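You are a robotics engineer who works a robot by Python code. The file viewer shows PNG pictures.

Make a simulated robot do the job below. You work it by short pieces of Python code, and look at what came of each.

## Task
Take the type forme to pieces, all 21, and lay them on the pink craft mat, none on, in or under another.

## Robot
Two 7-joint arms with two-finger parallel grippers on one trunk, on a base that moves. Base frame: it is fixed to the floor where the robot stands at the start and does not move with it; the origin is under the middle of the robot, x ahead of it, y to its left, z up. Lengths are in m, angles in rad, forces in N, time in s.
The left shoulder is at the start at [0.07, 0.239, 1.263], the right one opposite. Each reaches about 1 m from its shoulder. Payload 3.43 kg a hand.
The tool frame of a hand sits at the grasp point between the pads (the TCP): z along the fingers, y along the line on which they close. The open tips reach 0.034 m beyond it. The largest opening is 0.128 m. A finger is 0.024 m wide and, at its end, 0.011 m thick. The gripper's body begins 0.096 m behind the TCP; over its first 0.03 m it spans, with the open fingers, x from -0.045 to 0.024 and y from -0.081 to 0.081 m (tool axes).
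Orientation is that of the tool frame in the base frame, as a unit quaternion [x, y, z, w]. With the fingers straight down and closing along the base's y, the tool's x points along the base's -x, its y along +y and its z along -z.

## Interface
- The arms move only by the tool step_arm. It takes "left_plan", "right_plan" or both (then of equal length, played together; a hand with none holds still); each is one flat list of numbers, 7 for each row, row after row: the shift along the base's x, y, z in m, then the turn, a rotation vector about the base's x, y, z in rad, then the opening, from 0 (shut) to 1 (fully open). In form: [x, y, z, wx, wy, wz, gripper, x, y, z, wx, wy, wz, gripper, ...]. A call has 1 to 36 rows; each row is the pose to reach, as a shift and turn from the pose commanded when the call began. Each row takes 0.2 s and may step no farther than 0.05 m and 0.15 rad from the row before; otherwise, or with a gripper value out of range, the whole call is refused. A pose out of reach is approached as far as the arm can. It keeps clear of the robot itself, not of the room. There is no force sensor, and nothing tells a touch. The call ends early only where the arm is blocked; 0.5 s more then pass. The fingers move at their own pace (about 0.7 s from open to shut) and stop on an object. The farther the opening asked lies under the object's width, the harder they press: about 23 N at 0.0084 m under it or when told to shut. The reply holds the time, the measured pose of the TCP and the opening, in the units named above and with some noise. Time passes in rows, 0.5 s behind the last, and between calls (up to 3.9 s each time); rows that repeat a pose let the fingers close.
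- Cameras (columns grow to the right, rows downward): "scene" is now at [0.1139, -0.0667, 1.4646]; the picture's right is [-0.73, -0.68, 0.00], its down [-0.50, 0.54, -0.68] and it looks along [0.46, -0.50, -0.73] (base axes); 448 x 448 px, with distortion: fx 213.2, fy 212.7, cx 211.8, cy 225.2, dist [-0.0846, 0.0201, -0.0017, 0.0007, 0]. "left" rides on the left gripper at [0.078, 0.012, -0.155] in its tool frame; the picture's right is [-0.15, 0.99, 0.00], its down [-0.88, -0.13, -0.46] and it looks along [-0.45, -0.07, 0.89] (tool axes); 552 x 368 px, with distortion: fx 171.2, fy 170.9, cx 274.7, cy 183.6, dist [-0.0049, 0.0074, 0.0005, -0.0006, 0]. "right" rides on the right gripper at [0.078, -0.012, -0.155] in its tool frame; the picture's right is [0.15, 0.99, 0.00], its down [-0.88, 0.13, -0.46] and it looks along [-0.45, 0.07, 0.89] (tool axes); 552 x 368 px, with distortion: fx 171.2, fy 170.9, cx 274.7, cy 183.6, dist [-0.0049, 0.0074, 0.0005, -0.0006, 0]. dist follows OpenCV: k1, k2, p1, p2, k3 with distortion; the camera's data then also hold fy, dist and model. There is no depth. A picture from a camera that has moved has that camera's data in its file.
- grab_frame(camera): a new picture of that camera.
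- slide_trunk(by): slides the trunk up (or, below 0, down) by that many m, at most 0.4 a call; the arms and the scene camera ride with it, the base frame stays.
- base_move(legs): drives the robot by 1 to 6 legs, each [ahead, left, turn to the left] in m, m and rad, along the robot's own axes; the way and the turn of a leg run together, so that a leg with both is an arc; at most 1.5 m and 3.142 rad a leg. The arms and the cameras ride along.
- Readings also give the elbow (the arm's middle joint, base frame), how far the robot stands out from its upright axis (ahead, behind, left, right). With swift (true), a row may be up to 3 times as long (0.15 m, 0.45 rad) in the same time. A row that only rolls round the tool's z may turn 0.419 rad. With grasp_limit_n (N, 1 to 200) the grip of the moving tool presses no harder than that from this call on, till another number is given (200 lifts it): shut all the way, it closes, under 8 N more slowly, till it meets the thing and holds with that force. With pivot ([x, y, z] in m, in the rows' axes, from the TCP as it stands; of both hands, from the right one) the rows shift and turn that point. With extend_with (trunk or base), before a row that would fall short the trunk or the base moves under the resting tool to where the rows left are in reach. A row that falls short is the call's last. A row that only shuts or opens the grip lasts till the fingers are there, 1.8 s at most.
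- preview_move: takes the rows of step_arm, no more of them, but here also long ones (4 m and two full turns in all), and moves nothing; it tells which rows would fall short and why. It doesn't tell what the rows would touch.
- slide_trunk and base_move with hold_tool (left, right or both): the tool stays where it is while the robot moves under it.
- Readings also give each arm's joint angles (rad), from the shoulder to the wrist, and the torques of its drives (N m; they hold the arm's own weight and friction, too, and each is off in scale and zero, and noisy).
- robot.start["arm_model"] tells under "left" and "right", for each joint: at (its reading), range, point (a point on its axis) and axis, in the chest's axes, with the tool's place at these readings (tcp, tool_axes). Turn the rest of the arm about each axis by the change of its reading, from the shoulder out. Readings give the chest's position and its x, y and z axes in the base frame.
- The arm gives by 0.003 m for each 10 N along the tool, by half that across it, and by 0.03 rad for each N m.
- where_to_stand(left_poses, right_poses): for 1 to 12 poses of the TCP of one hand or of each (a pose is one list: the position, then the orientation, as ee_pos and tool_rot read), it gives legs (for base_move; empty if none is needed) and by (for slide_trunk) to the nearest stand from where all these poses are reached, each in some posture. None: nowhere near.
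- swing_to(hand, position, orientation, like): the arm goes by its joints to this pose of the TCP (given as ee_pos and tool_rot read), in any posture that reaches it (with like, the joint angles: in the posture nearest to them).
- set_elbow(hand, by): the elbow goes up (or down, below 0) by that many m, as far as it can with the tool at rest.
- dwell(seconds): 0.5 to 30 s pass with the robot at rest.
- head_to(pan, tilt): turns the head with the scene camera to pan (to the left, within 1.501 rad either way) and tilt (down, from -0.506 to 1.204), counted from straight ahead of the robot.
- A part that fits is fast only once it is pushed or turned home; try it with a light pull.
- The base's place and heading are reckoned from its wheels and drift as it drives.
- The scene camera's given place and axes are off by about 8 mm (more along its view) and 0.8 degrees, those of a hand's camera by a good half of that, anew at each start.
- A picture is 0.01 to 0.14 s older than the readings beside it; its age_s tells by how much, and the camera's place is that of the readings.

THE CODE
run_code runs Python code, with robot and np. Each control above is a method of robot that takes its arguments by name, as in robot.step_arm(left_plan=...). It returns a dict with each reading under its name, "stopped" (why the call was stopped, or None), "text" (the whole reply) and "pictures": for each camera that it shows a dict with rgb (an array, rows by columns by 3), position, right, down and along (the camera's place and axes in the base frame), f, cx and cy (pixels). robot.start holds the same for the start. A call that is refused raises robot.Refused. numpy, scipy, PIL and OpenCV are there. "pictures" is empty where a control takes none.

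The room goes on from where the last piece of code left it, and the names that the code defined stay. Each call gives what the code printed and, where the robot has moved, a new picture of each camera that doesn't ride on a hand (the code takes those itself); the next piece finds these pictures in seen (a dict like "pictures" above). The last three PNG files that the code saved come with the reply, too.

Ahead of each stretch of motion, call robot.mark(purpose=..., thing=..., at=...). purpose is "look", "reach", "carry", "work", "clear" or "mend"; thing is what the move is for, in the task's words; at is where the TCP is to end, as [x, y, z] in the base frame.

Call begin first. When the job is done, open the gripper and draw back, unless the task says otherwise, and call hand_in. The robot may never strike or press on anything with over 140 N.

Request:
begin()

```text
The code runs in /workdir/runs/start0.
t: 0.0
left_ee_pos: [0.6432, -0.0661, 1.0153]
left_tool_rot: [-0.001, 1.0, 0.001, -0.001]
left_width: 0.128
left_joint angles: [1.405, 0.072, -1.332, 1.332, 1.353, -1.749, 1.222]
left_joint torques: [26.49, -1.22, 9.37, 1.17, -0.04, 0.15, 0.16]
left_elbow: [0.4969, 0.2351, 1.1992]
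right_ee_pos: [0.3191, -0.4127, 0.9475]
right_tool_rot: [0.0, 1.0, 0.001, -0.002]
right_width: 0.128
right_joint angles: [0.148, 1.543, -0.433, 2.519, -1.822, 1.429, -2.168]
right_joint torques: [6.74, 16.32, 6.53, 0.73, 0.06, -0.21, -0.23]
right_elbow: [0.1036, -0.665, 1.2423]
trunk travel left (down, up): [-0.743, 0.197]
robot x, y, heading: [-0.0008, 0.0006, 0.005]
stands out: [0.693, 0.299, 0.311, 0.744]
chest position: [0.0045, -0.0032, 1.2615]
chest axes: [[1.0, 0.0, -0.0034], [0.0, 1.0, 0.0021], [0.0034, -0.0021, 1.0]]
head pan, tilt: [-0.824, 0.822]
at 0 s; pictures: scene
```

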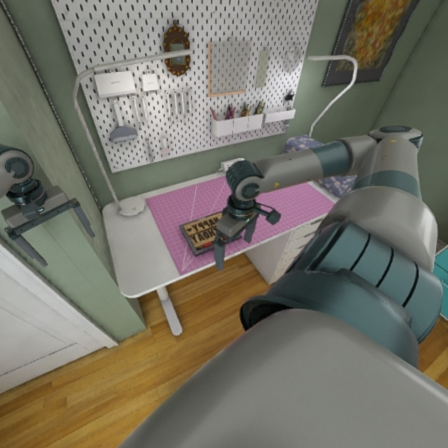

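```python
from PIL import Image
import cv2
print(robot.start.keys())
print({k:v for k,v in robot.start.items() if k not in('pictures','text')})
def save(p,name,scale=2):
    im=Image.fromarray(p['rgb']); im=im.resize((int(im.width*scale),int(im.height*scale)),Image.LANCZOS); im.save(name)
P={}
for c in ['scene','left','right']:
    r=robot.grab_frame(camera=c)
    p=r['pictures'][c]; P[c]=p
    print(c,{k:v for k,v in p.items() if k!='rgb'})
    save(p,c+'.png',2.5)
```

```text
dict_keys(['stopped', 'text', 't', 'left_ee_pos', 'left_tool_rot', 'left_width', 'left_joint angles', 'left_joint torques', 'left_elbow', 'right_ee_pos', 'right_tool_rot', 'right_width', 'right_joint angles', 'right_joint torques', 'right_elbow', 'trunk travel left (down, up)', 'robot x, y, heading', 'stands out', 'chest position', 'chest axes', 'head pan, tilt', 'pictures', 'arm_model'])
{'stopped': None, 't': 0.0, 'left_ee_pos': [0.6432, -0.0661, 1.0153], 'left_tool_rot': [-0.001, 1.0, 0.001, -0.001], 'left_width': 0.128, 'left_joint angles': [1.405, 0.072, -1.332, 1.332, 1.353, -1.749, 1.222], 'left_joint torques': [26.49, -1.22, 9.37, 1.17, -0.04, 0.15, 0.16], 'left_elbow': [0.4969, 0.2351, 1.1992], 'right_ee_pos': [0.3191, -0.4127, 0.9475], 'right_tool_rot': [0.0, 1.0, 0.001, -0.002], 'right_width': 0.128, 'right_joint angles': [0.148, 1.543, -0.433, 2.519, -1.822, 1.429, -2.168], 'right_joint torques': [6.74, 16.32, 6.53, 0.73, 0.06, -0.21, -0.23], 'right_elbow': [0.1036, -0.665, 1.2423], 'trunk travel left (down, up)': [-0.743, 0.197], 'robot x, y, heading': [-0.0008, 0.0006, 0.005], 'stands out': [0.693, 0.299, 0.311, 0.744], 'chest position': [0.0045, -0.0032, 1.2615], 'chest axes': [[1.0, 0.0, -0.0034], [0.0, 1.0, 0.0021], [0.0034, -0.0021, 1.0]], 'head pan, tilt': [-0.824, 0.822], 'arm_model':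 {'left': {'at': [1.40569, 0.07121, -1.33099, 1.33151, 1.35193, -1.74812, 1.22191], 'range': [[-1.15192, 2.96706], [-0.40143, 2.56563], [-2.56563, 2.56563], [0.03491, 2.51327], [-2.86234, 2.86234], [-2.00713, 2.00713], [-3.00197, 3.00197]], 'point': [[0.0657, 0.1659, 0.0002], [0.0657, 0.2421, 0.0001], [0.1922, 0.2512, -0.0206], [0.4909, 0.2408, -0.0614], [0.5576, 0.151, -0.0488], [0.6347, -0.0605, -0.0074], [0.635, -0.0607, -0.0624]], 'axis': [[0.0, -1.0, 0.0021], [0.161, 0.002, 0.987], [-0.9845, -0.0708, 0.1607], [-0.1397, -0.2389, -0.9609], [-0.3367, 0.9241, -0.1808], [-0.9393, -0.3431, -0.0042], [-0.0055, 0.0028, 1.0]], 'slides': [False, False, False, False, False, False, False], 'tcp': [0.636, -0.0612, -0.2434], 'tool_axes': [[-1.0, -0.0013, -0.0055], [-0.0012, 1.0, -0.0028], [0.0055, -0.0028, -1.0]]}, 'right': {'at': [0.148, 1.54252, -0.43214, 2.51764, -1.82212, 1.42908, -2.16857], 'range': [[-1.15192, 2.96706], [-0.40143, 2.56563], [-2.56563, 2.56563], [0.03491, 2.51327], [-2.86234, 2.86234], [-2.00713, 2.00713], [-3.00197, 3.00197]], 'point': [[0.0657, -0.1607, 0.0009], [0.0657, -0.2368, 0.0011], [0.0663, -0.3653, -0.0022], [0.0989, -0.6647, -0.019], [0.1845, -0.5954, -0.042], [0.3122, -0.4082, -0.0743], [0.3125, -0.4084, -0.1293]], 'axis': [[0.0, -1.0, 0.0021], [-0.9886, -0.0003, -0.1508], [0.0042, -0.9997, -0.0258], [0.2771, -0.0236, 0.9605], [0.5579, 0.8179, -0.1408], [-0.8266, 0.5627, -0.0067], [0.0058, -0.0033, -1.0]], 'slides': [False, False, False, False, False, False, False], 'tcp': [0.3136, -0.409, -0.3102], 'tool_axes': [[-1.0, -0.0001, -0.0058], [-0.0001, 1.0, -0.0033], [0.0058, -0.0033, -1.0]]}}}
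scene {'position': array([ 0.1139, -0.0667,  1.4646]), 'right': array([-0.7338, -0.6794,  0.0011]), 'down': array([-0.4997,  0.5387, -0.6783]), 'along': array([ 0.4602, -0.4983, -0.7348]), 'f': 213.2, 'cx': 211.8, 'cy': 225.2, 'fy': 212.7, 'dist': array([-0.0846,  0.0201, -0.0017,  0.0007,  0.    ]), 'model': 'radial', 'age_s': 0.04}
left {'position': array([ 0.566 , -0.0549,  1.1705]), 'right': array([0.1447, 0.9895, 0.0015]), 'down': array([ 0.8811, -0.1295,  0.4549]), 'along': array([ 0.4502, -0.0644, -0.8906]), 'f': 171.2, 'cx': 274.7, 'cy': 183.6, 'fy': 170.9, 'dist': array([-0.0049,  0.0074,  0.0005, -0.0006,  0.    ]), 'model': 'radial', 'age_s': 0.044}
right {'position': array([ 0.2415, -0.4245,  1.1036]), 'right': array([-0.1474,  0.9891,  0.0022]), 'down': array([0.88  , 0.1302, 0.4567]), 'along': array([ 0.4515,  0.0693, -0.8896]), 'f': 171.2, 'cx': 274.7, 'cy': 183.6, 'fy': 170.9, 'dist': array([-0.0049,  0.0074,  0.0005, -0.0006,  0.    ]), 'model': 'radial', 'age_s': 0.024}
at 0 s; pictures: scene.png, left.png, right.png
```

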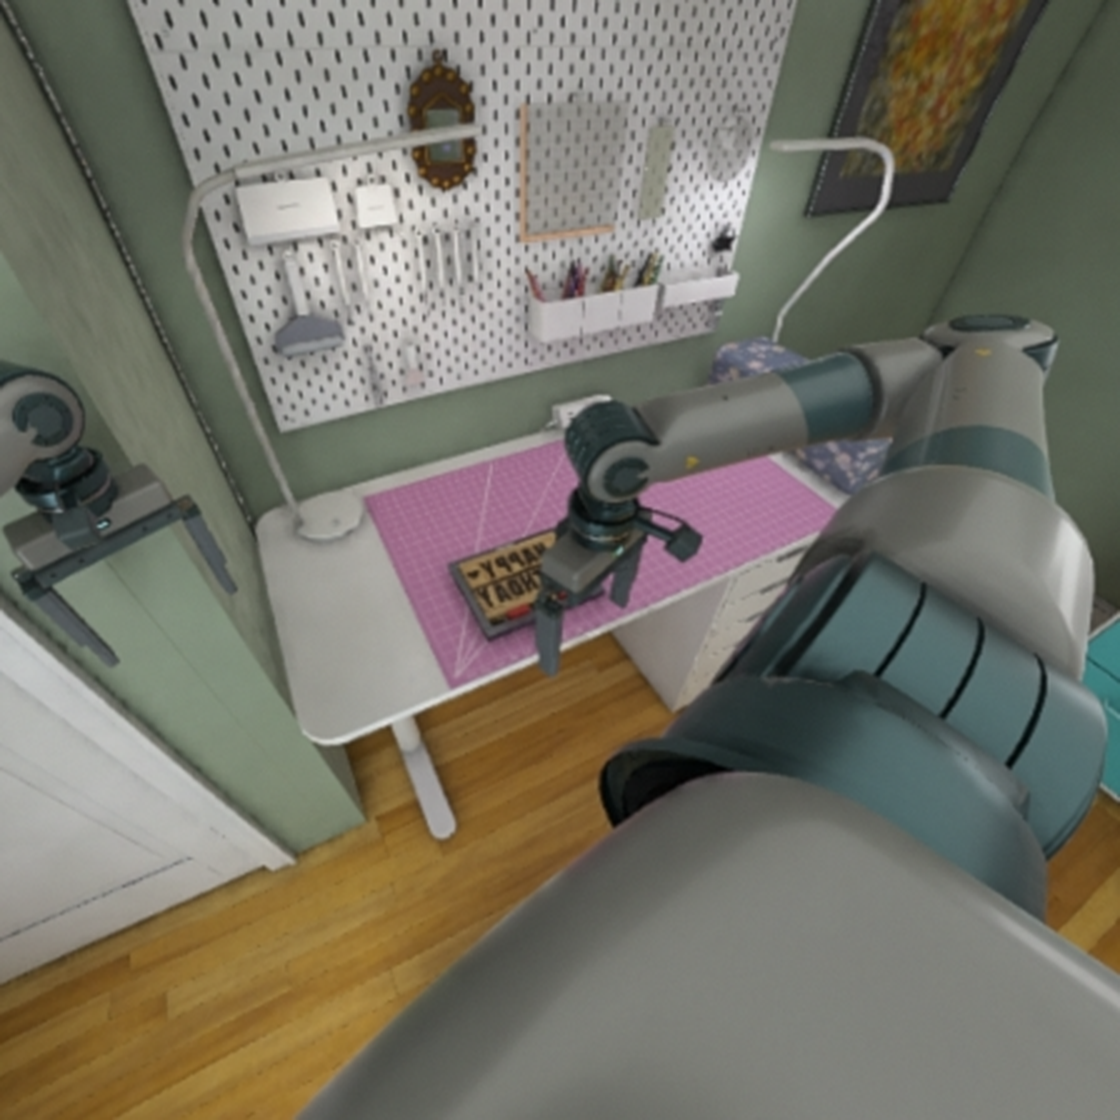

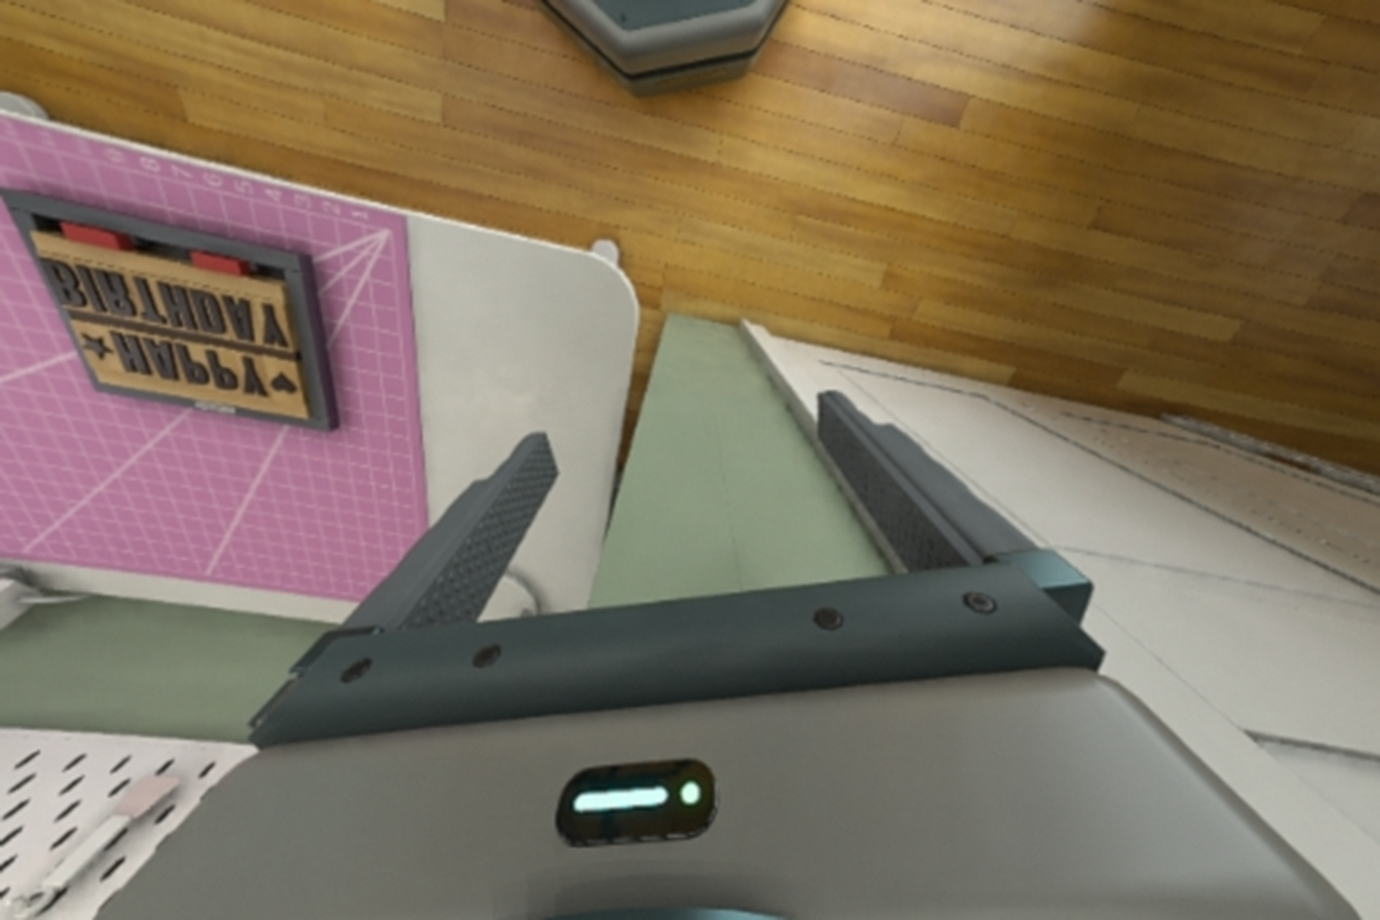

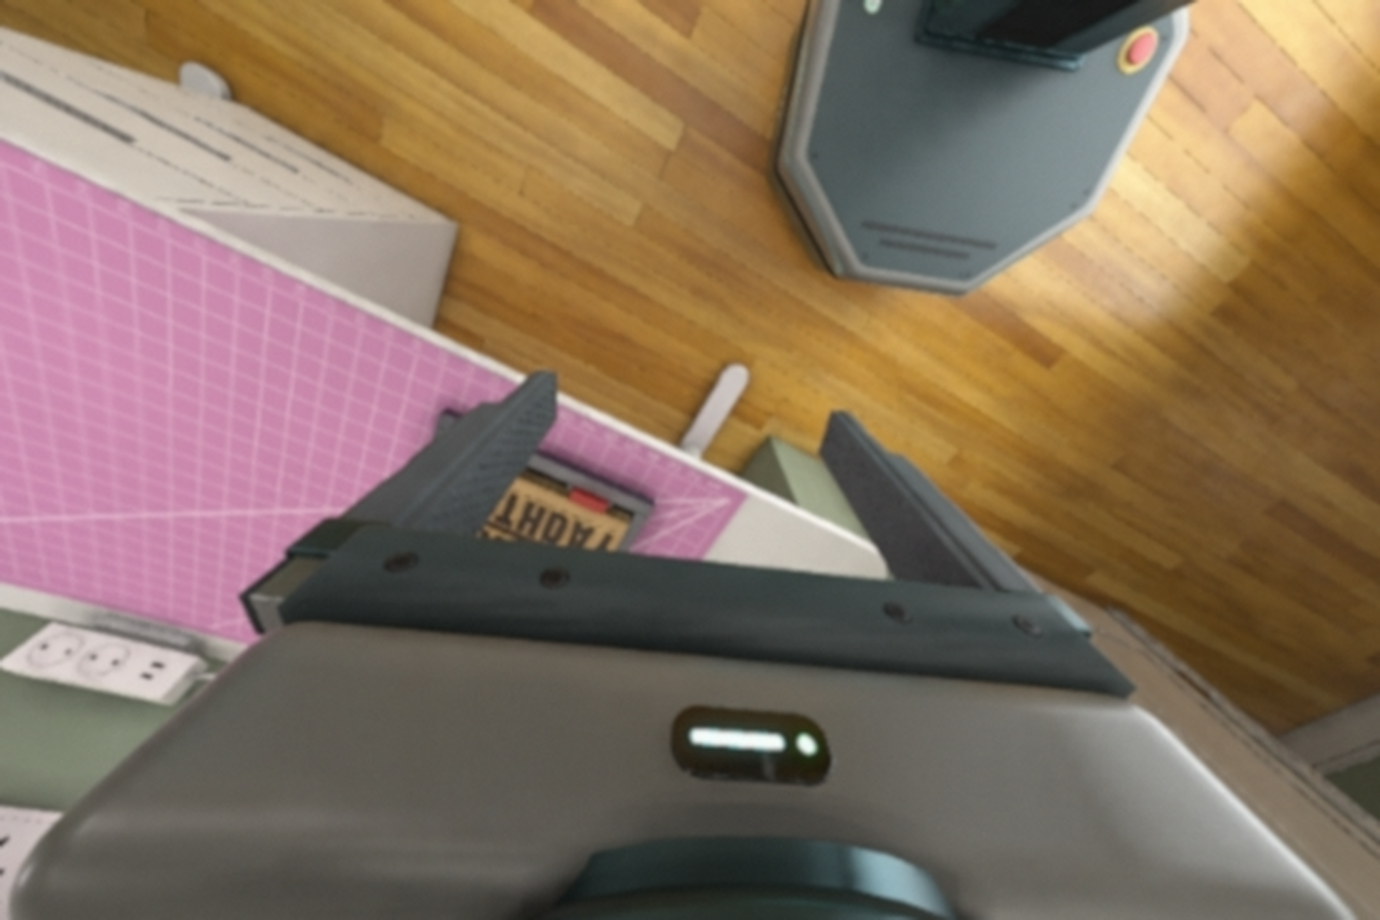

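```python
def crop(p,box,name,scale=6):
    im=Image.fromarray(p['rgb']).crop(box); im=im.resize((int(im.width*scale),int(im.height*scale)),Image.BICUBIC); im.save(name)
def avg(cam,n=8):
    ps=[robot.grab_frame(camera=cam)['pictures'][cam] for _ in range(n)]
    p=dict(ps[-1]); p['rgb']=np.mean([q['rgb'].astype(float) for q in ps],0).round().astype(np.uint8)
    for k in ['position','right','down','along']: p[k]=np.mean([q[k] for q in ps],0)
    return p
for c in P: P[c]=avg(c,4)
crop(P['left'],(0,60,160,190),'a.png',8)
crop(P['scene'],(160,190,260,280),'b.png',10)
crop(P['right'],(160,140,320,240),'c.png',8)
```

```text
at 0 s; pictures: a.png, b.png, c.png
```

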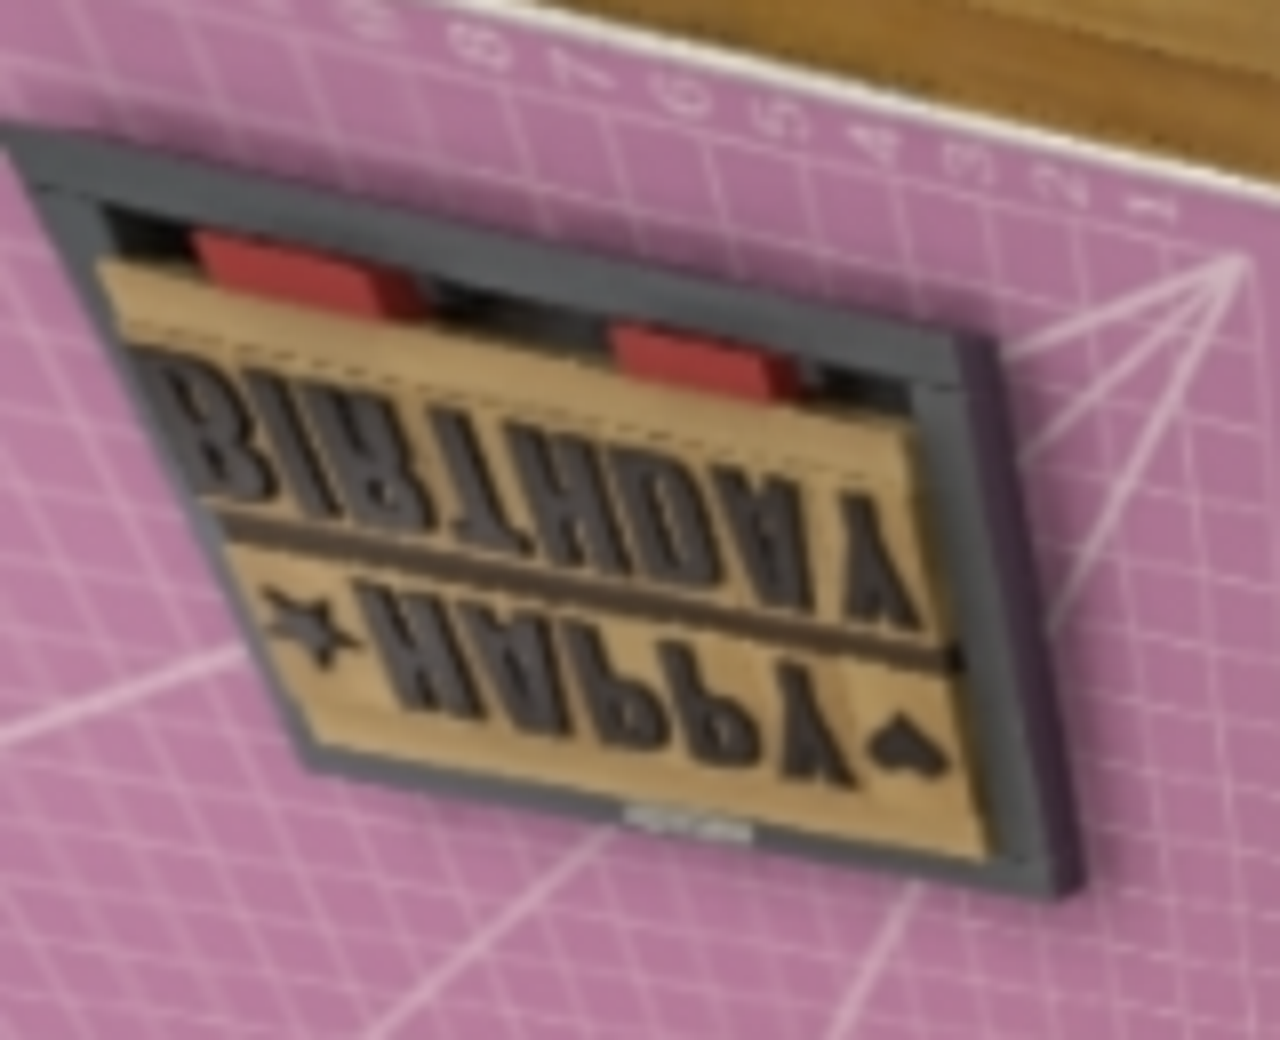

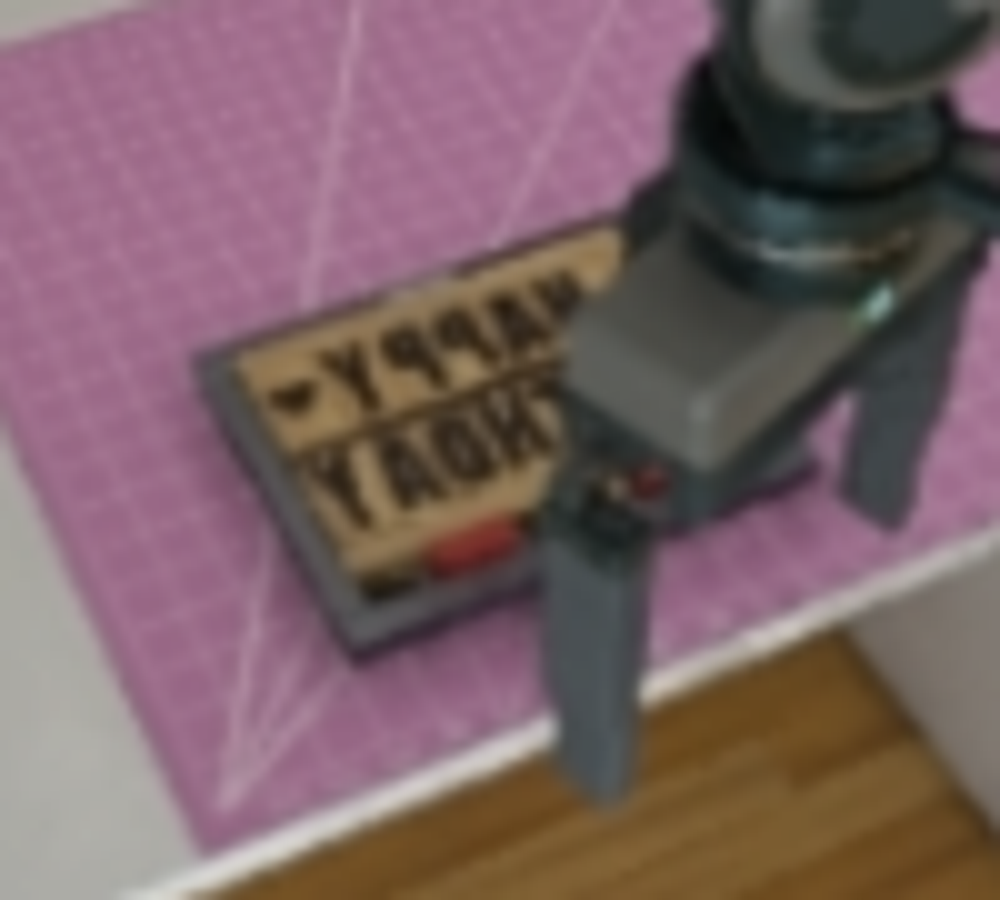

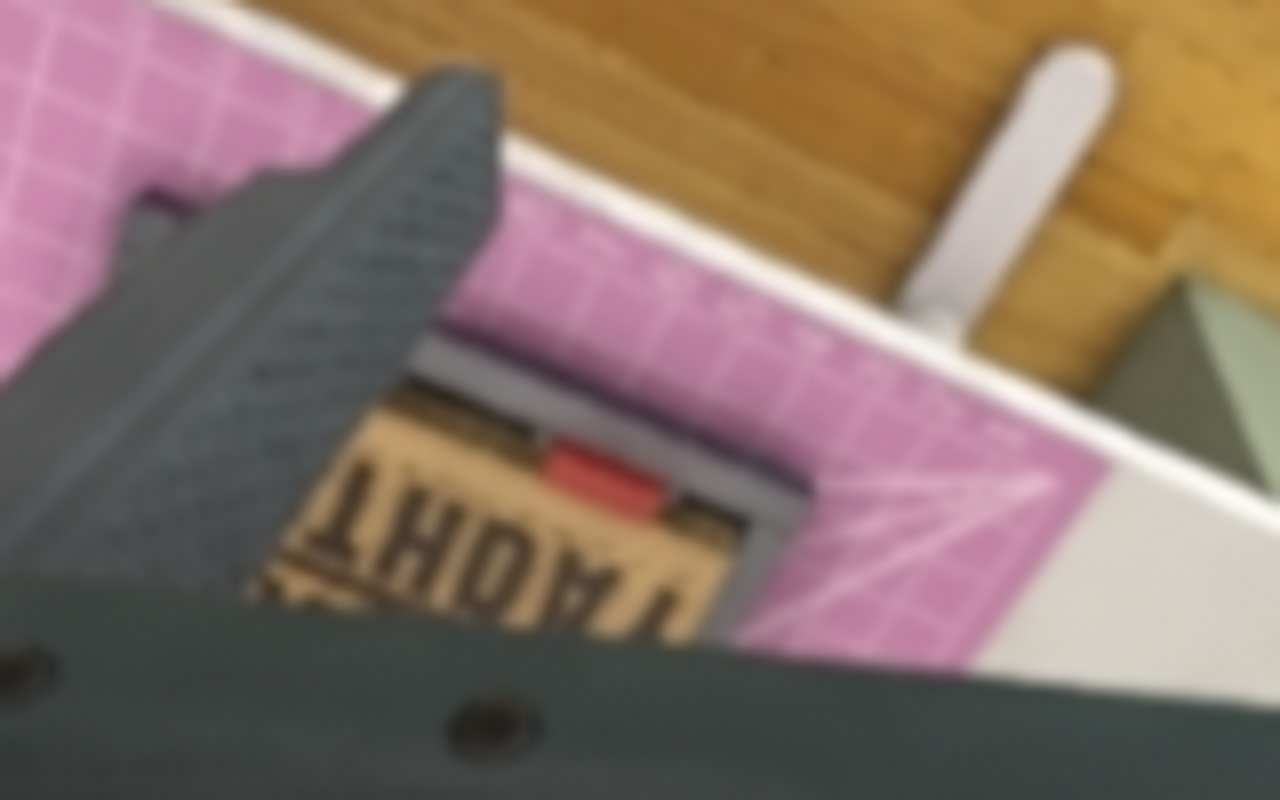

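```python
def Kd(p):
    return np.array([[p['f'],0,p['cx']],[0,p.get('fy',p['f']),p['cy']],[0,0,1.]]),np.array(p['dist'],float)
def Rm(p):
    R=np.array([p['right'],p['down'],p['along']]).T
    u,s,vt=np.linalg.svd(R); return u@vt
def ray(p,uv):
    K,d=Kd(p)
    n=cv2.undistortPointsIter(np.array(uv,float).reshape(-1,1,2),K,d,None,None,(3,50,1e-9)).reshape(-1,2)
    v=np.c_[n,np.ones(len(n))]@Rm(p).T
    v/=np.linalg.norm(v,axis=1)[:,None]
    return v if np.ndim(uv)>1 else v[0]
def onz(p,uv,z):
    v=ray(p,uv); t=(z-p['position'][2])/v[...,2]
    return p['position']+v*np.asarray(t)[...,None]
def proj(p,X):
    K,d=Kd(p); X=np.asarray(X,float)
    Xc=(X.reshape(-1,3)-p['position'])@Rm(p)
    uv,_=cv2.projectPoints(Xc,np.zeros(3),np.zeros(3),K,d)
    return uv.reshape(X.shape[:-1]+(2,))
def tri(obs):
    A=np.zeros((3,3));b=np.zeros(3)
    for p,uv in obs:
        v=ray(p,uv);M=np.eye(3)-np.outer(v,v);A+=M;b+=M@p['position']
    X=np.linalg.solve(A,b)
    return X,[np.round(proj(p,X)-uv,1) for p,uv in obs]
L=lambda x,y:(P['left'],(x/8-.5,60+y/8-.5))
S=lambda x,y:(P['scene'],(160+x/10-.5,190+y/10-.5))
R_=lambda x,y:(P['right'],(160+x/8-.5,140+y/8-.5))
np.set_printoptions(precision=4,suppress=True,linewidth=160)
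print(tri([L(1245,258),S(222,810),R_(1055,482)]))
print(tri([L(955,335),S(358,645),R_(808,497)]))
print(tri([L(1055,897),S(193,357)]))
print(tri([L(908,750),S(292,398)]))
```

```text
(array([ 0.5119, -0.3332,  0.6846]), [array([ 5.4, -1.4]), array([ 3.4, -0.9]), array([0.2, 3.8])])
(array([ 0.5214, -0.4217,  0.7005]), [array([ 5.1, -1.2]), array([ 3. , -0.5]), array([0.3, 4. ])])
(array([ 0.687 , -0.4603,  0.7385]), [array([ 1.7, -1.7]), array([ 0. , -1.3])])
(array([ 0.6309, -0.4721,  0.7446]), [array([ 2.3, -2. ]), array([ 0.1, -1.6])])
at 0 s; pictures: none, as the robot has not moved
```

```python
a,b,c=L(1245,258),S(222,810),R_(1055,482)
print(tri([a,b]),tri([a,c]),tri([b,c]),sep='\n')
for z in [0.68,0.70,0.72,0.74,0.76]:
    print(z,onz(*a,z),onz(*b,z),onz(*c,z))
def ortho(p,z,x0,x1,y0,y1,res=0.001):
    # picture: up = +x, left = +y
    xs=np.arange(x1,x0,-res); ys=np.arange(y1,y0,-res)
    X,Y=np.meshgrid(xs,ys,indexing='ij')
    W=np.stack([X,Y,np.full_like(X,z)],-1)
    Xc=(W-p['position'])@Rm(p)
    K,d=Kd(p)
    x=Xc[...,0]/Xc[...,2];y=Xc[...,1]/Xc[...,2];r2=x*x+y*y
    k=1+d[0]*r2+d[1]*r2*r2
    u=K[0,0]*(x*k+2*d[2]*x*y+d[3]*(r2+2*x*x))+K[0,2]; v=K[1,1]*(y*k+d[2]*(r2+2*y*y)+2*d[3]*x*y)+K[1,2]
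    u[Xc[...,2]<0.01]=-10
    return cv2.remap(p['rgb'],u.astype(np.float32),v.astype(np.float32),cv2.INTER_CUBIC)
for c_ in P: Image.fromarray(ortho(P[c_],0.73,0.0,1.1,-1.3,0.1,0.00125)).save(c_+'.png')
```

```text
(array([ 0.5124, -0.3221,  0.709 ]), [array([ 3.8, -2.3]), array([ 0.8, -2.4])])
(array([ 0.5071, -0.3412,  0.6841]), [array([ 1.6, -3.1]), array([-2.1,  2. ])])
(array([ 0.5292, -0.3294,  0.6495]), [array([0.9, 1.4]), array([-0.6,  2.2])])
0.68 [ 0.5124 -0.3506  0.68  ] [ 0.5215 -0.3217  0.68  ] [ 0.5019 -0.3354  0.68  ]
0.7 [ 0.5146 -0.3385  0.7   ] [ 0.5111 -0.3152  0.7   ] [ 0.4896 -0.3396  0.7   ]
0.72 [ 0.5168 -0.3265  0.72  ] [ 0.5007 -0.3087  0.72  ] [ 0.4773 -0.3438  0.72  ]
0.74 [ 0.519  -0.3144  0.74  ] [ 0.4903 -0.3022  0.74  ] [ 0.465 -0.348  0.74 ]
0.76 [ 0.5212 -0.3024  0.76  ] [ 0.4799 -0.2957  0.76  ] [ 0.4527 -0.3523  0.76  ]
at 0 s; pictures: scene.png, left.png, right.png
```

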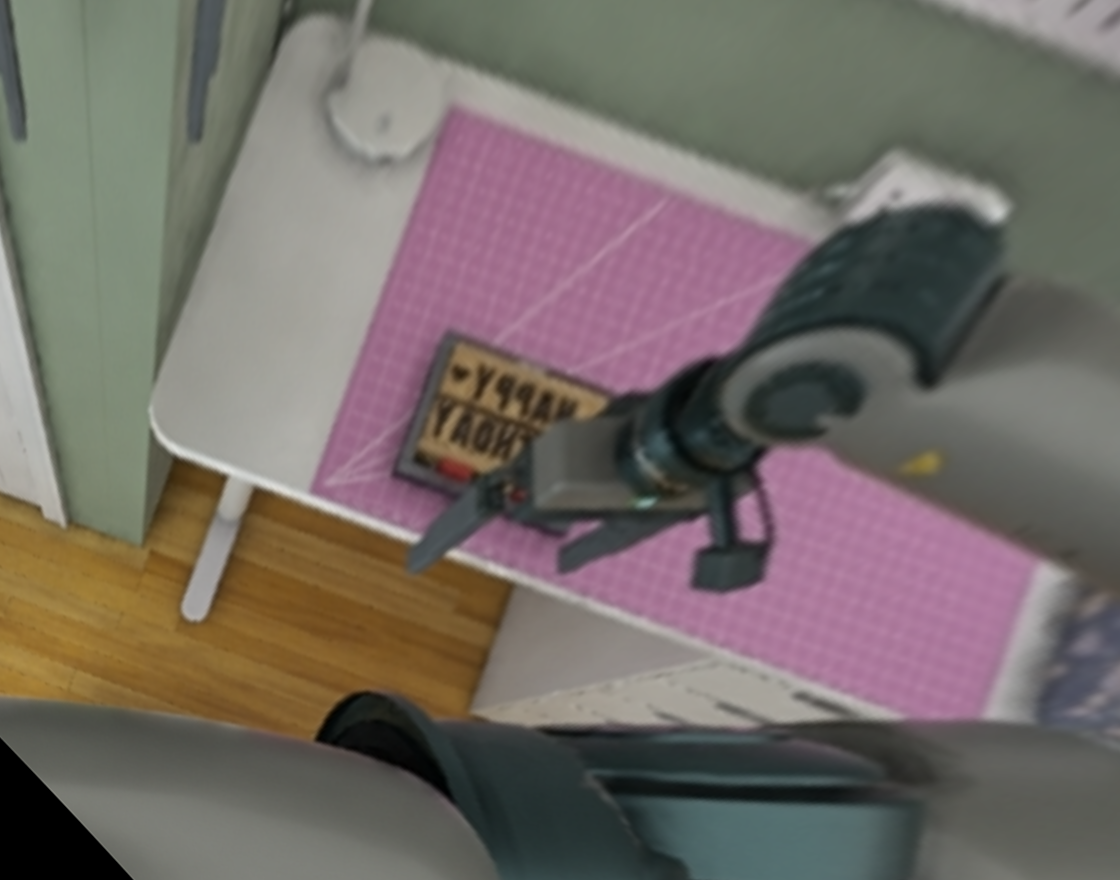

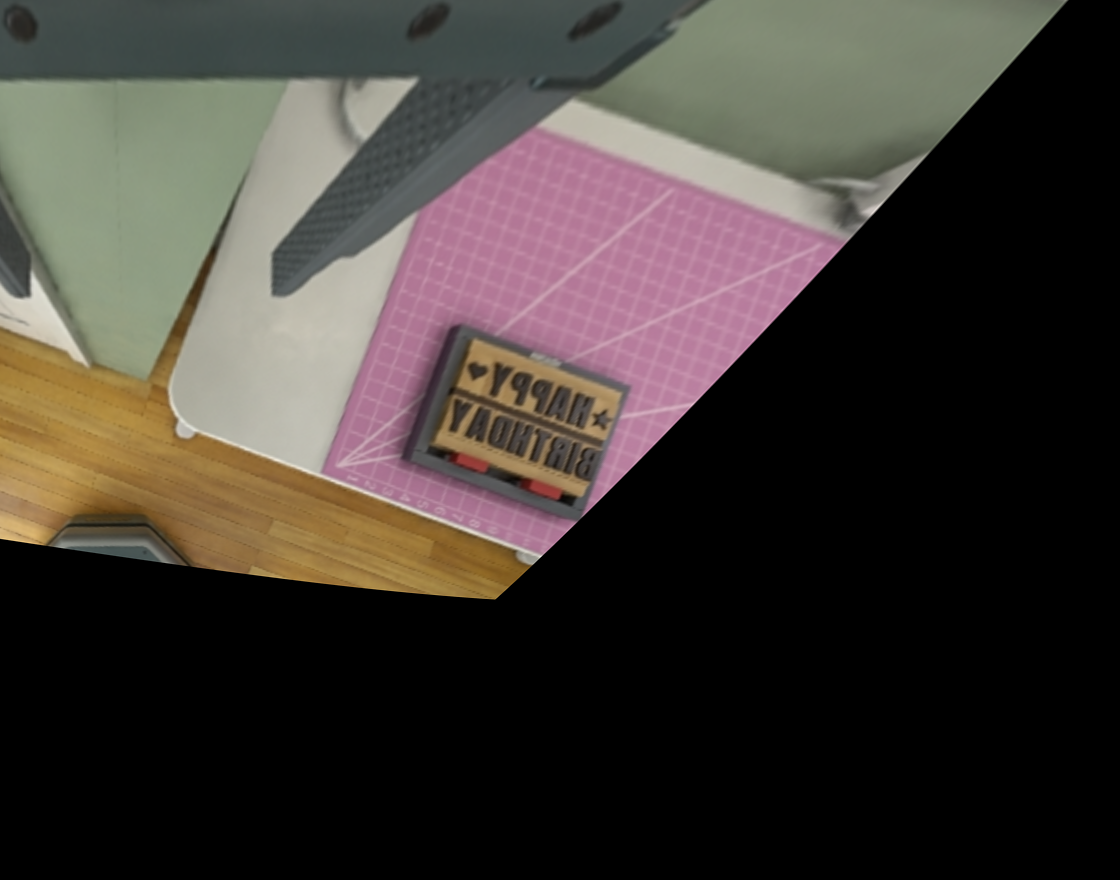

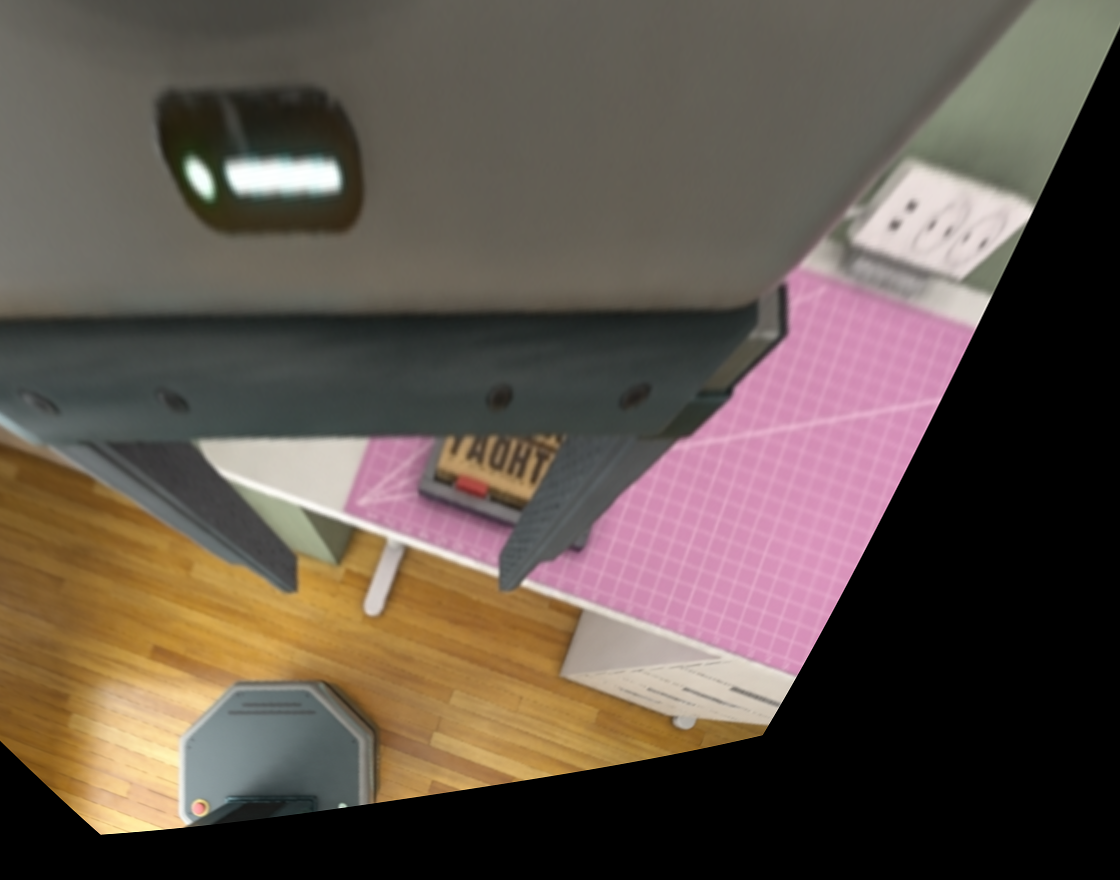

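```python
th=np.radians(-20.6)
ev=np.array([np.cos(th),np.sin(th)]); eu=np.array([np.sin(th),-np.cos(th)])
O=np.array([0.505,-0.325])
def duv(X): X=np.asarray(X)[...,:2]-O; return np.stack([X@eu,X@ev],-1)
s=P['scene']
for n,uv,z in [('wall corner',(365/2.5,822/2.5),0),('door frame',(295/2.5,865/2.5),0),('foot',(442/2.5,838/2.5),0),('drawer corner',(678/2.5,710/2.5),0),('teal',(1090/2.5,700/2.5),0),('teal',(1090/2.5,700/2.5),0.2),('teal2',(1119/2.5,790/2.5),0),('lamp base',(330/2.5,515/2.5),0.71),('mat far left',(363/2.5,497/2.5),0.69),('mat far right',(770/2.5,453/2.5),0.69),('blue',(850/2.5,490/2.5),0.69),('desk corner',(310/2.5,738/2.5),0.69)]:
    X=onz(s,uv,z); print(n,X,duv(X))
r=P['right']
for n,uv,z in [('drawer',(458/2.5,224/2.5),0),('foot',(738/2.5,365/2.5),0),('foot2',(195/2.5,62/2.5),0),('wall',(772/2.5,436/2.5),0),('base',(838/2.5,275/2.5),0.1),('base',(962/2.5,293/2.5),0.1),('base',(778/2.5,165/2.5),0.1)]:
    X=onz(r,uv,z); print(n,X,duv(X))
print(duv([0,0]),duv([0.643,-0.066]),duv([0.319,-0.413]))
# lamp head: lies on the ray; print for some heights
for uv in [(478/2.5,130/2.5),(200/2.5,195/2.5),(772/2.5,147/2.5)]:
    for z in [1.1,1.2,1.3,1.35]:
        X=onz(s,uv,z); print(uv,z,duv(X))
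```

```text
wall corner [ 0.7164 -0.0821  0.    ] [-0.3017  0.1124]
door frame [0.7579 0.1073 0.    ] [-0.4936  0.0847]
foot [ 0.5395 -0.1965  0.    ] [-0.1324 -0.0129]
drawer corner [ 0.2927 -0.9203  0.    ] [0.632  0.0107]
teal [-0.7043 -1.8411  0.    ] [ 1.8446 -0.5986]
teal [-0.5926 -1.5988  0.2   ] [ 1.5785 -0.5792]
teal2 [-0.8061 -1.5503  0.    ] [ 1.6082 -0.7962]
lamp base [ 0.9925 -0.3914  0.71  ] [-0.1093  0.4797]
mat far left [ 1.0123 -0.4853  0.69  ] [-0.0285  0.5313]
mat far right [ 0.4124 -1.2766  0.69  ] [0.9233 0.2482]
blue [ 0.2062 -1.2733  0.69  ] [0.9928 0.054 ]
desk corner [ 0.5969 -0.0901  0.69  ] [-0.2522  0.0033]
drawer [ 0.2858 -0.9373  0.    ] [0.6503 0.0102]
foot [ 0.5091 -0.2471  0.    ] [-0.0744 -0.0236]
foot2 [ 0.0865 -1.403   0.    ] [ 1.1563 -0.0125]
wall [ 0.694  -0.1112  0.    ] [-0.2666  0.1017]
base [ 0.2595 -0.0886  0.1   ] [-0.1349 -0.313 ]
base [0.2544 0.1931 0.1   ] [-0.3968 -0.4168]
base [ 0.0858 -0.2653  0.1   ] [ 0.0916 -0.4134]
[-0.1265 -0.5871] [-0.291  0.038] [ 0.1478 -0.1431]
(191.2, 52.0) 1.1 [1.0571 2.3968]
(191.2, 52.0) 1.2 [0.7386 1.6141]
(191.2, 52.0) 1.3 [0.4201 0.8314]
(191.2, 52.0) 1.35 [0.2608 0.44  ]
(80.0, 78.0) 1.1 [-0.1715  1.6802]
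(80.0, 78.0) 1.2 [-0.153   1.0941]
(80.0, 78.0) 1.3 [-0.1346  0.5079]
(80.0, 78.0) 1.35 [-0.1253  0.2148]
(308.8, 58.8) 1.1 [2.0248 1.5183]
(308.8, 58.8) 1.2 [1.4409 0.9765]
(308.8, 58.8) 1.3 [0.857  0.4348]
(308.8, 58.8) 1.35 [0.565  0.1639]
at 0 s; pictures: none, as the robot has not moved
```

```python
robot.mark(purpose="reach",thing="type forme",at=[0.59,-0.80,1.015])
r=robot.base_move(legs=[[-0.06,-0.28,-0.365],[0.195,-0.17,0.0]])
print(r['text'])
r=robot.head_to(pan=0.1,tilt=0.9)
print(r['text'])
for c in ['left','right','scene']:
    P[c+'1']=avg(c,4); save(P[c+'1'],c+'.png',2.5)
```

```text
t: 4.0
left_ee_pos: [0.5921, -0.7793, 1.0127]
left_tool_rot: [0.178, 0.984, 0.002, -0.002]
left_width: 0.128
left_joint angles: [1.407, 0.07, -1.332, 1.326, 1.353, -1.749, 1.22]
left_joint torques: [26.42, -0.13, 9.57, 1.21, -0.01, 0.03, 0.22]
left_elbow: [0.5604, -0.4454, 1.2021]
right_ee_pos: [0.1683, -0.9907, 0.9473]
right_tool_rot: [0.179, 0.984, 0.002, -0.002]
right_width: 0.128
right_joint angles: [0.148, 1.541, -0.431, 2.515, -1.819, 1.429, -2.171]
right_joint torques: [6.91, 16.22, 6.9, 0.92, 0.1, -0.13, -0.21]
right_elbow: [-0.1234, -1.1531, 1.2403]
trunk travel left (down, up): [-0.743, 0.197]
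robot x, y, heading: [0.0143, -0.49, -0.356]
stands out: [0.695, 0.299, 0.31, 0.745]
chest position: [0.0162, -0.4962, 1.2619]
chest axes: [[0.9361, -0.3517, -0.0042], [0.3517, 0.9361, 0.0029], [0.0029, -0.0041, 1.0]]
head pan, tilt: [-0.824, 0.822]
t: 5.6
left_ee_pos: [0.5917, -0.7776, 1.0141]
left_tool_rot: [0.178, 0.984, 0.001, -0.001]
left_width: 0.128
left_joint angles: [1.407, 0.07, -1.332, 1.328, 1.353, -1.749, 1.22]
left_joint torques: [26.4, -1.7, 9.41, 0.98, 0.02, 0.17, 0.16]
left_elbow: [0.5591, -0.4409, 1.2021]
right_ee_pos: [0.1667, -0.9895, 0.9476]
right_tool_rot: [0.179, 0.984, 0.001, -0.001]
right_width: 0.128
right_joint angles: [0.148, 1.543, -0.431, 2.517, -1.82, 1.429, -2.171]
right_joint torques: [6.46, 16.29, 6.65, 0.45, 0.07, -0.2, -0.24]
right_elbow: [-0.1234, -1.1531, 1.2403]
trunk travel left (down, up): [-0.743, 0.197]
robot x, y, heading: [0.0142, -0.4899, -0.356]
stands out: [0.694, 0.299, 0.311, 0.744]
chest position: [0.0167, -0.4949, 1.2616]
chest axes: [[0.9361, -0.3516, -0.0034], [0.3516, 0.9361, 0.0021], [0.0025, -0.0031, 1.0]]
head pan, tilt: [0.099, 0.901]
at 6 s; pictures: scene, left.png, right.png, scene.png
```

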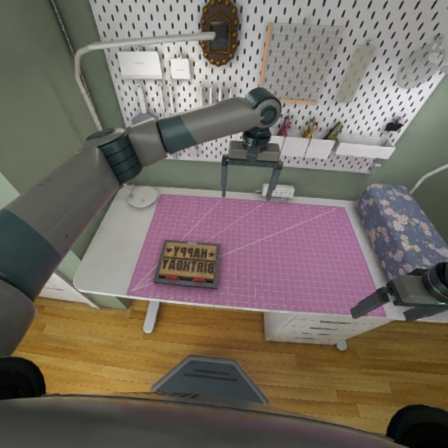

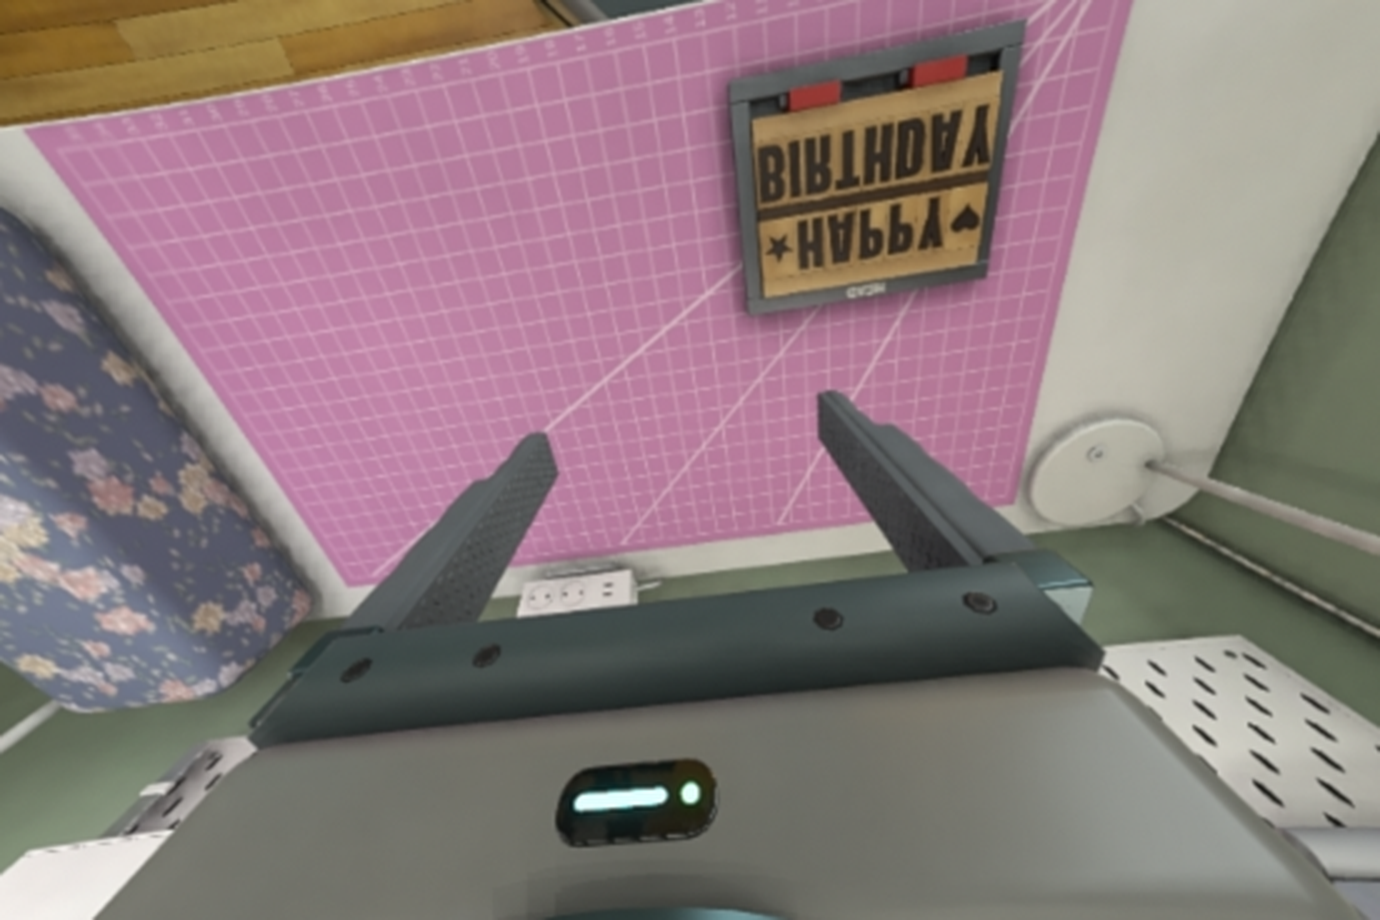

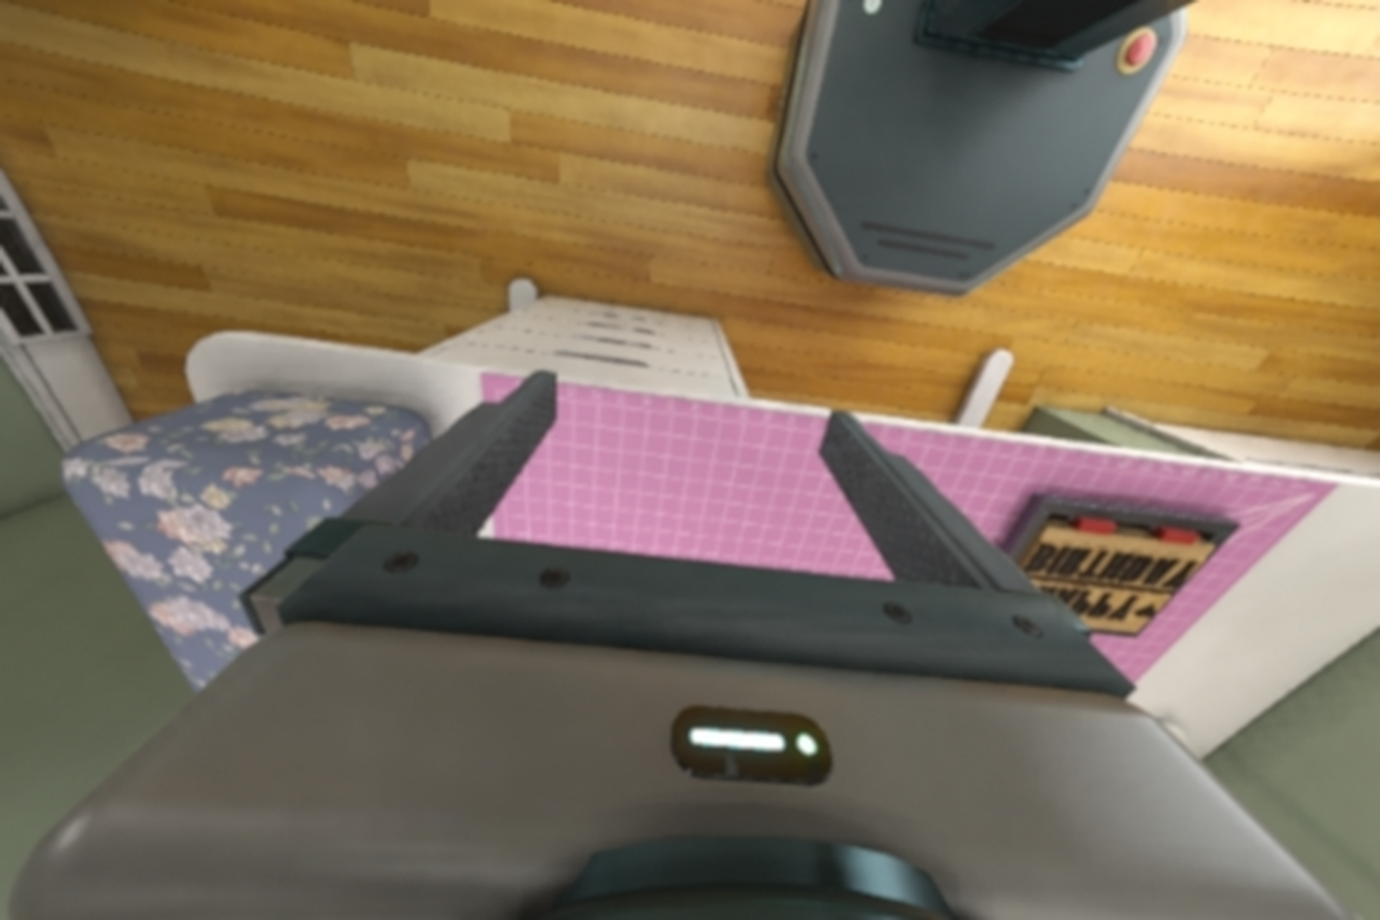

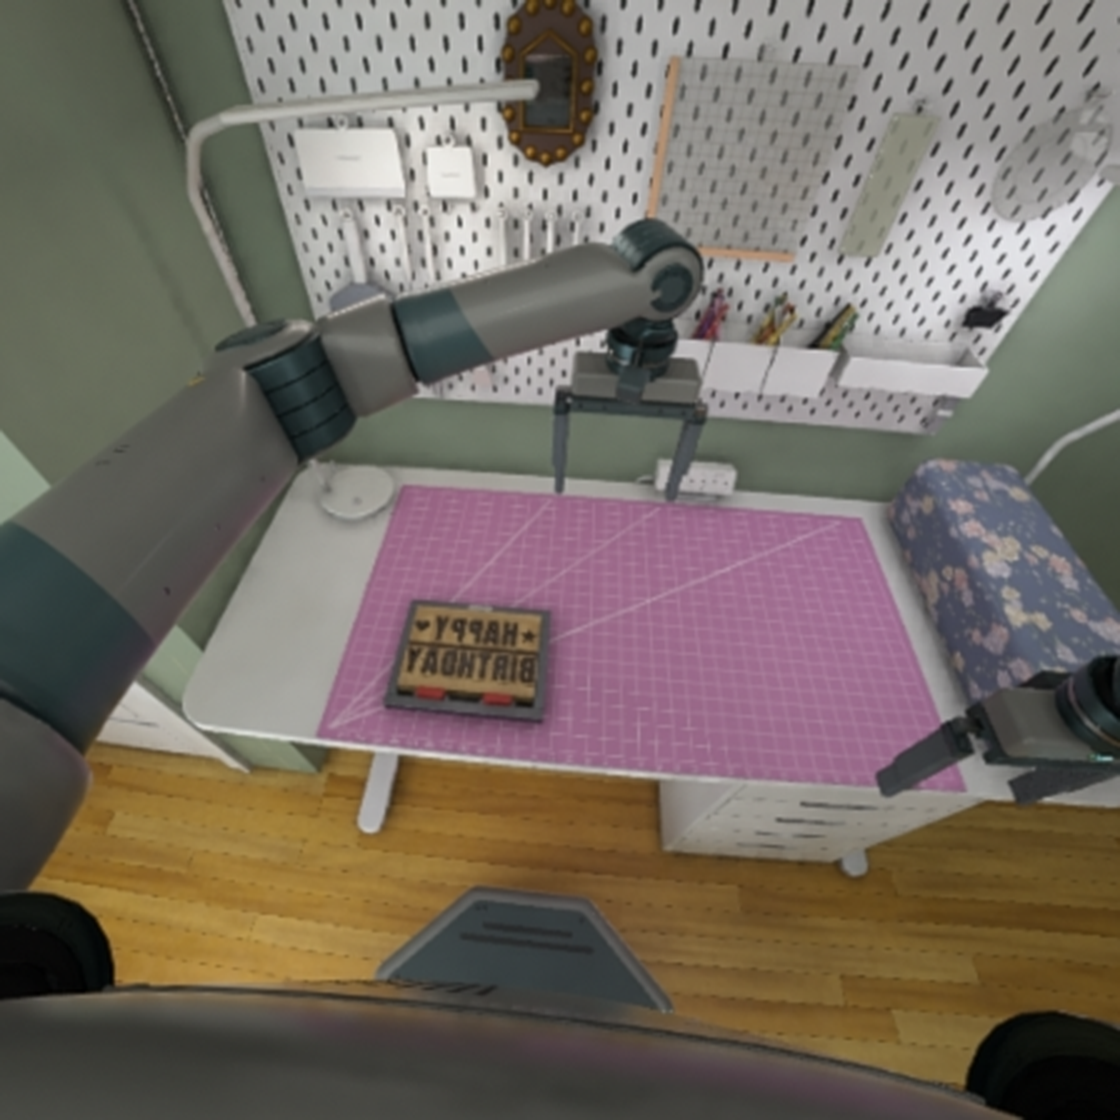

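```python
P['left1']=avg('left',12); P['scene1']=avg('scene',8); P['right1']=avg('right',8)
crop(P['left1'],(280,0,420,135),'a.png',8)
crop(P['right1'],(390,180,520,270),'b.png',9)
def orthod(p,z,u0,u1,v0,v1,res=0.001,interp=cv2.INTER_CUBIC):
    us=u0+res*(np.arange(int(round((u1-u0)/res)))); vs=v1-res*np.arange(int(round((v1-v0)/res)))
    U,V=np.meshgrid(us,vs)
    XY=O+U[...,None]*eu+V[...,None]*ev
    W=np.dstack([XY,np.full_like(U,z)])
    Xc=(W-p['position'])@Rm(p)
    K,d=Kd(p)
    x=Xc[...,0]/Xc[...,2];y=Xc[...,1]/Xc[...,2];r2=x*x+y*y
    k=1+d[0]*r2+d[1]*r2*r2
    u=K[0,0]*(x*k+2*d[2]*x*y+d[3]*(r2+2*x*x))+K[0,2]; v=K[1,1]*(y*k+d[2]*(r2+2*y*y)+2*d[3]*x*y)+K[1,2]
    u[Xc[...,2]<0.01]=-10
    return cv2.remap(p['rgb'],u.astype(np.float32),v.astype(np.float32),interp)
Image.fromarray(orthod(P['left1'],0.69,-0.1,1.0,-0.1,0.65,0.0008)).save('c.png')
```

```text
at 6 s; pictures: a.png, b.png, c.png
```

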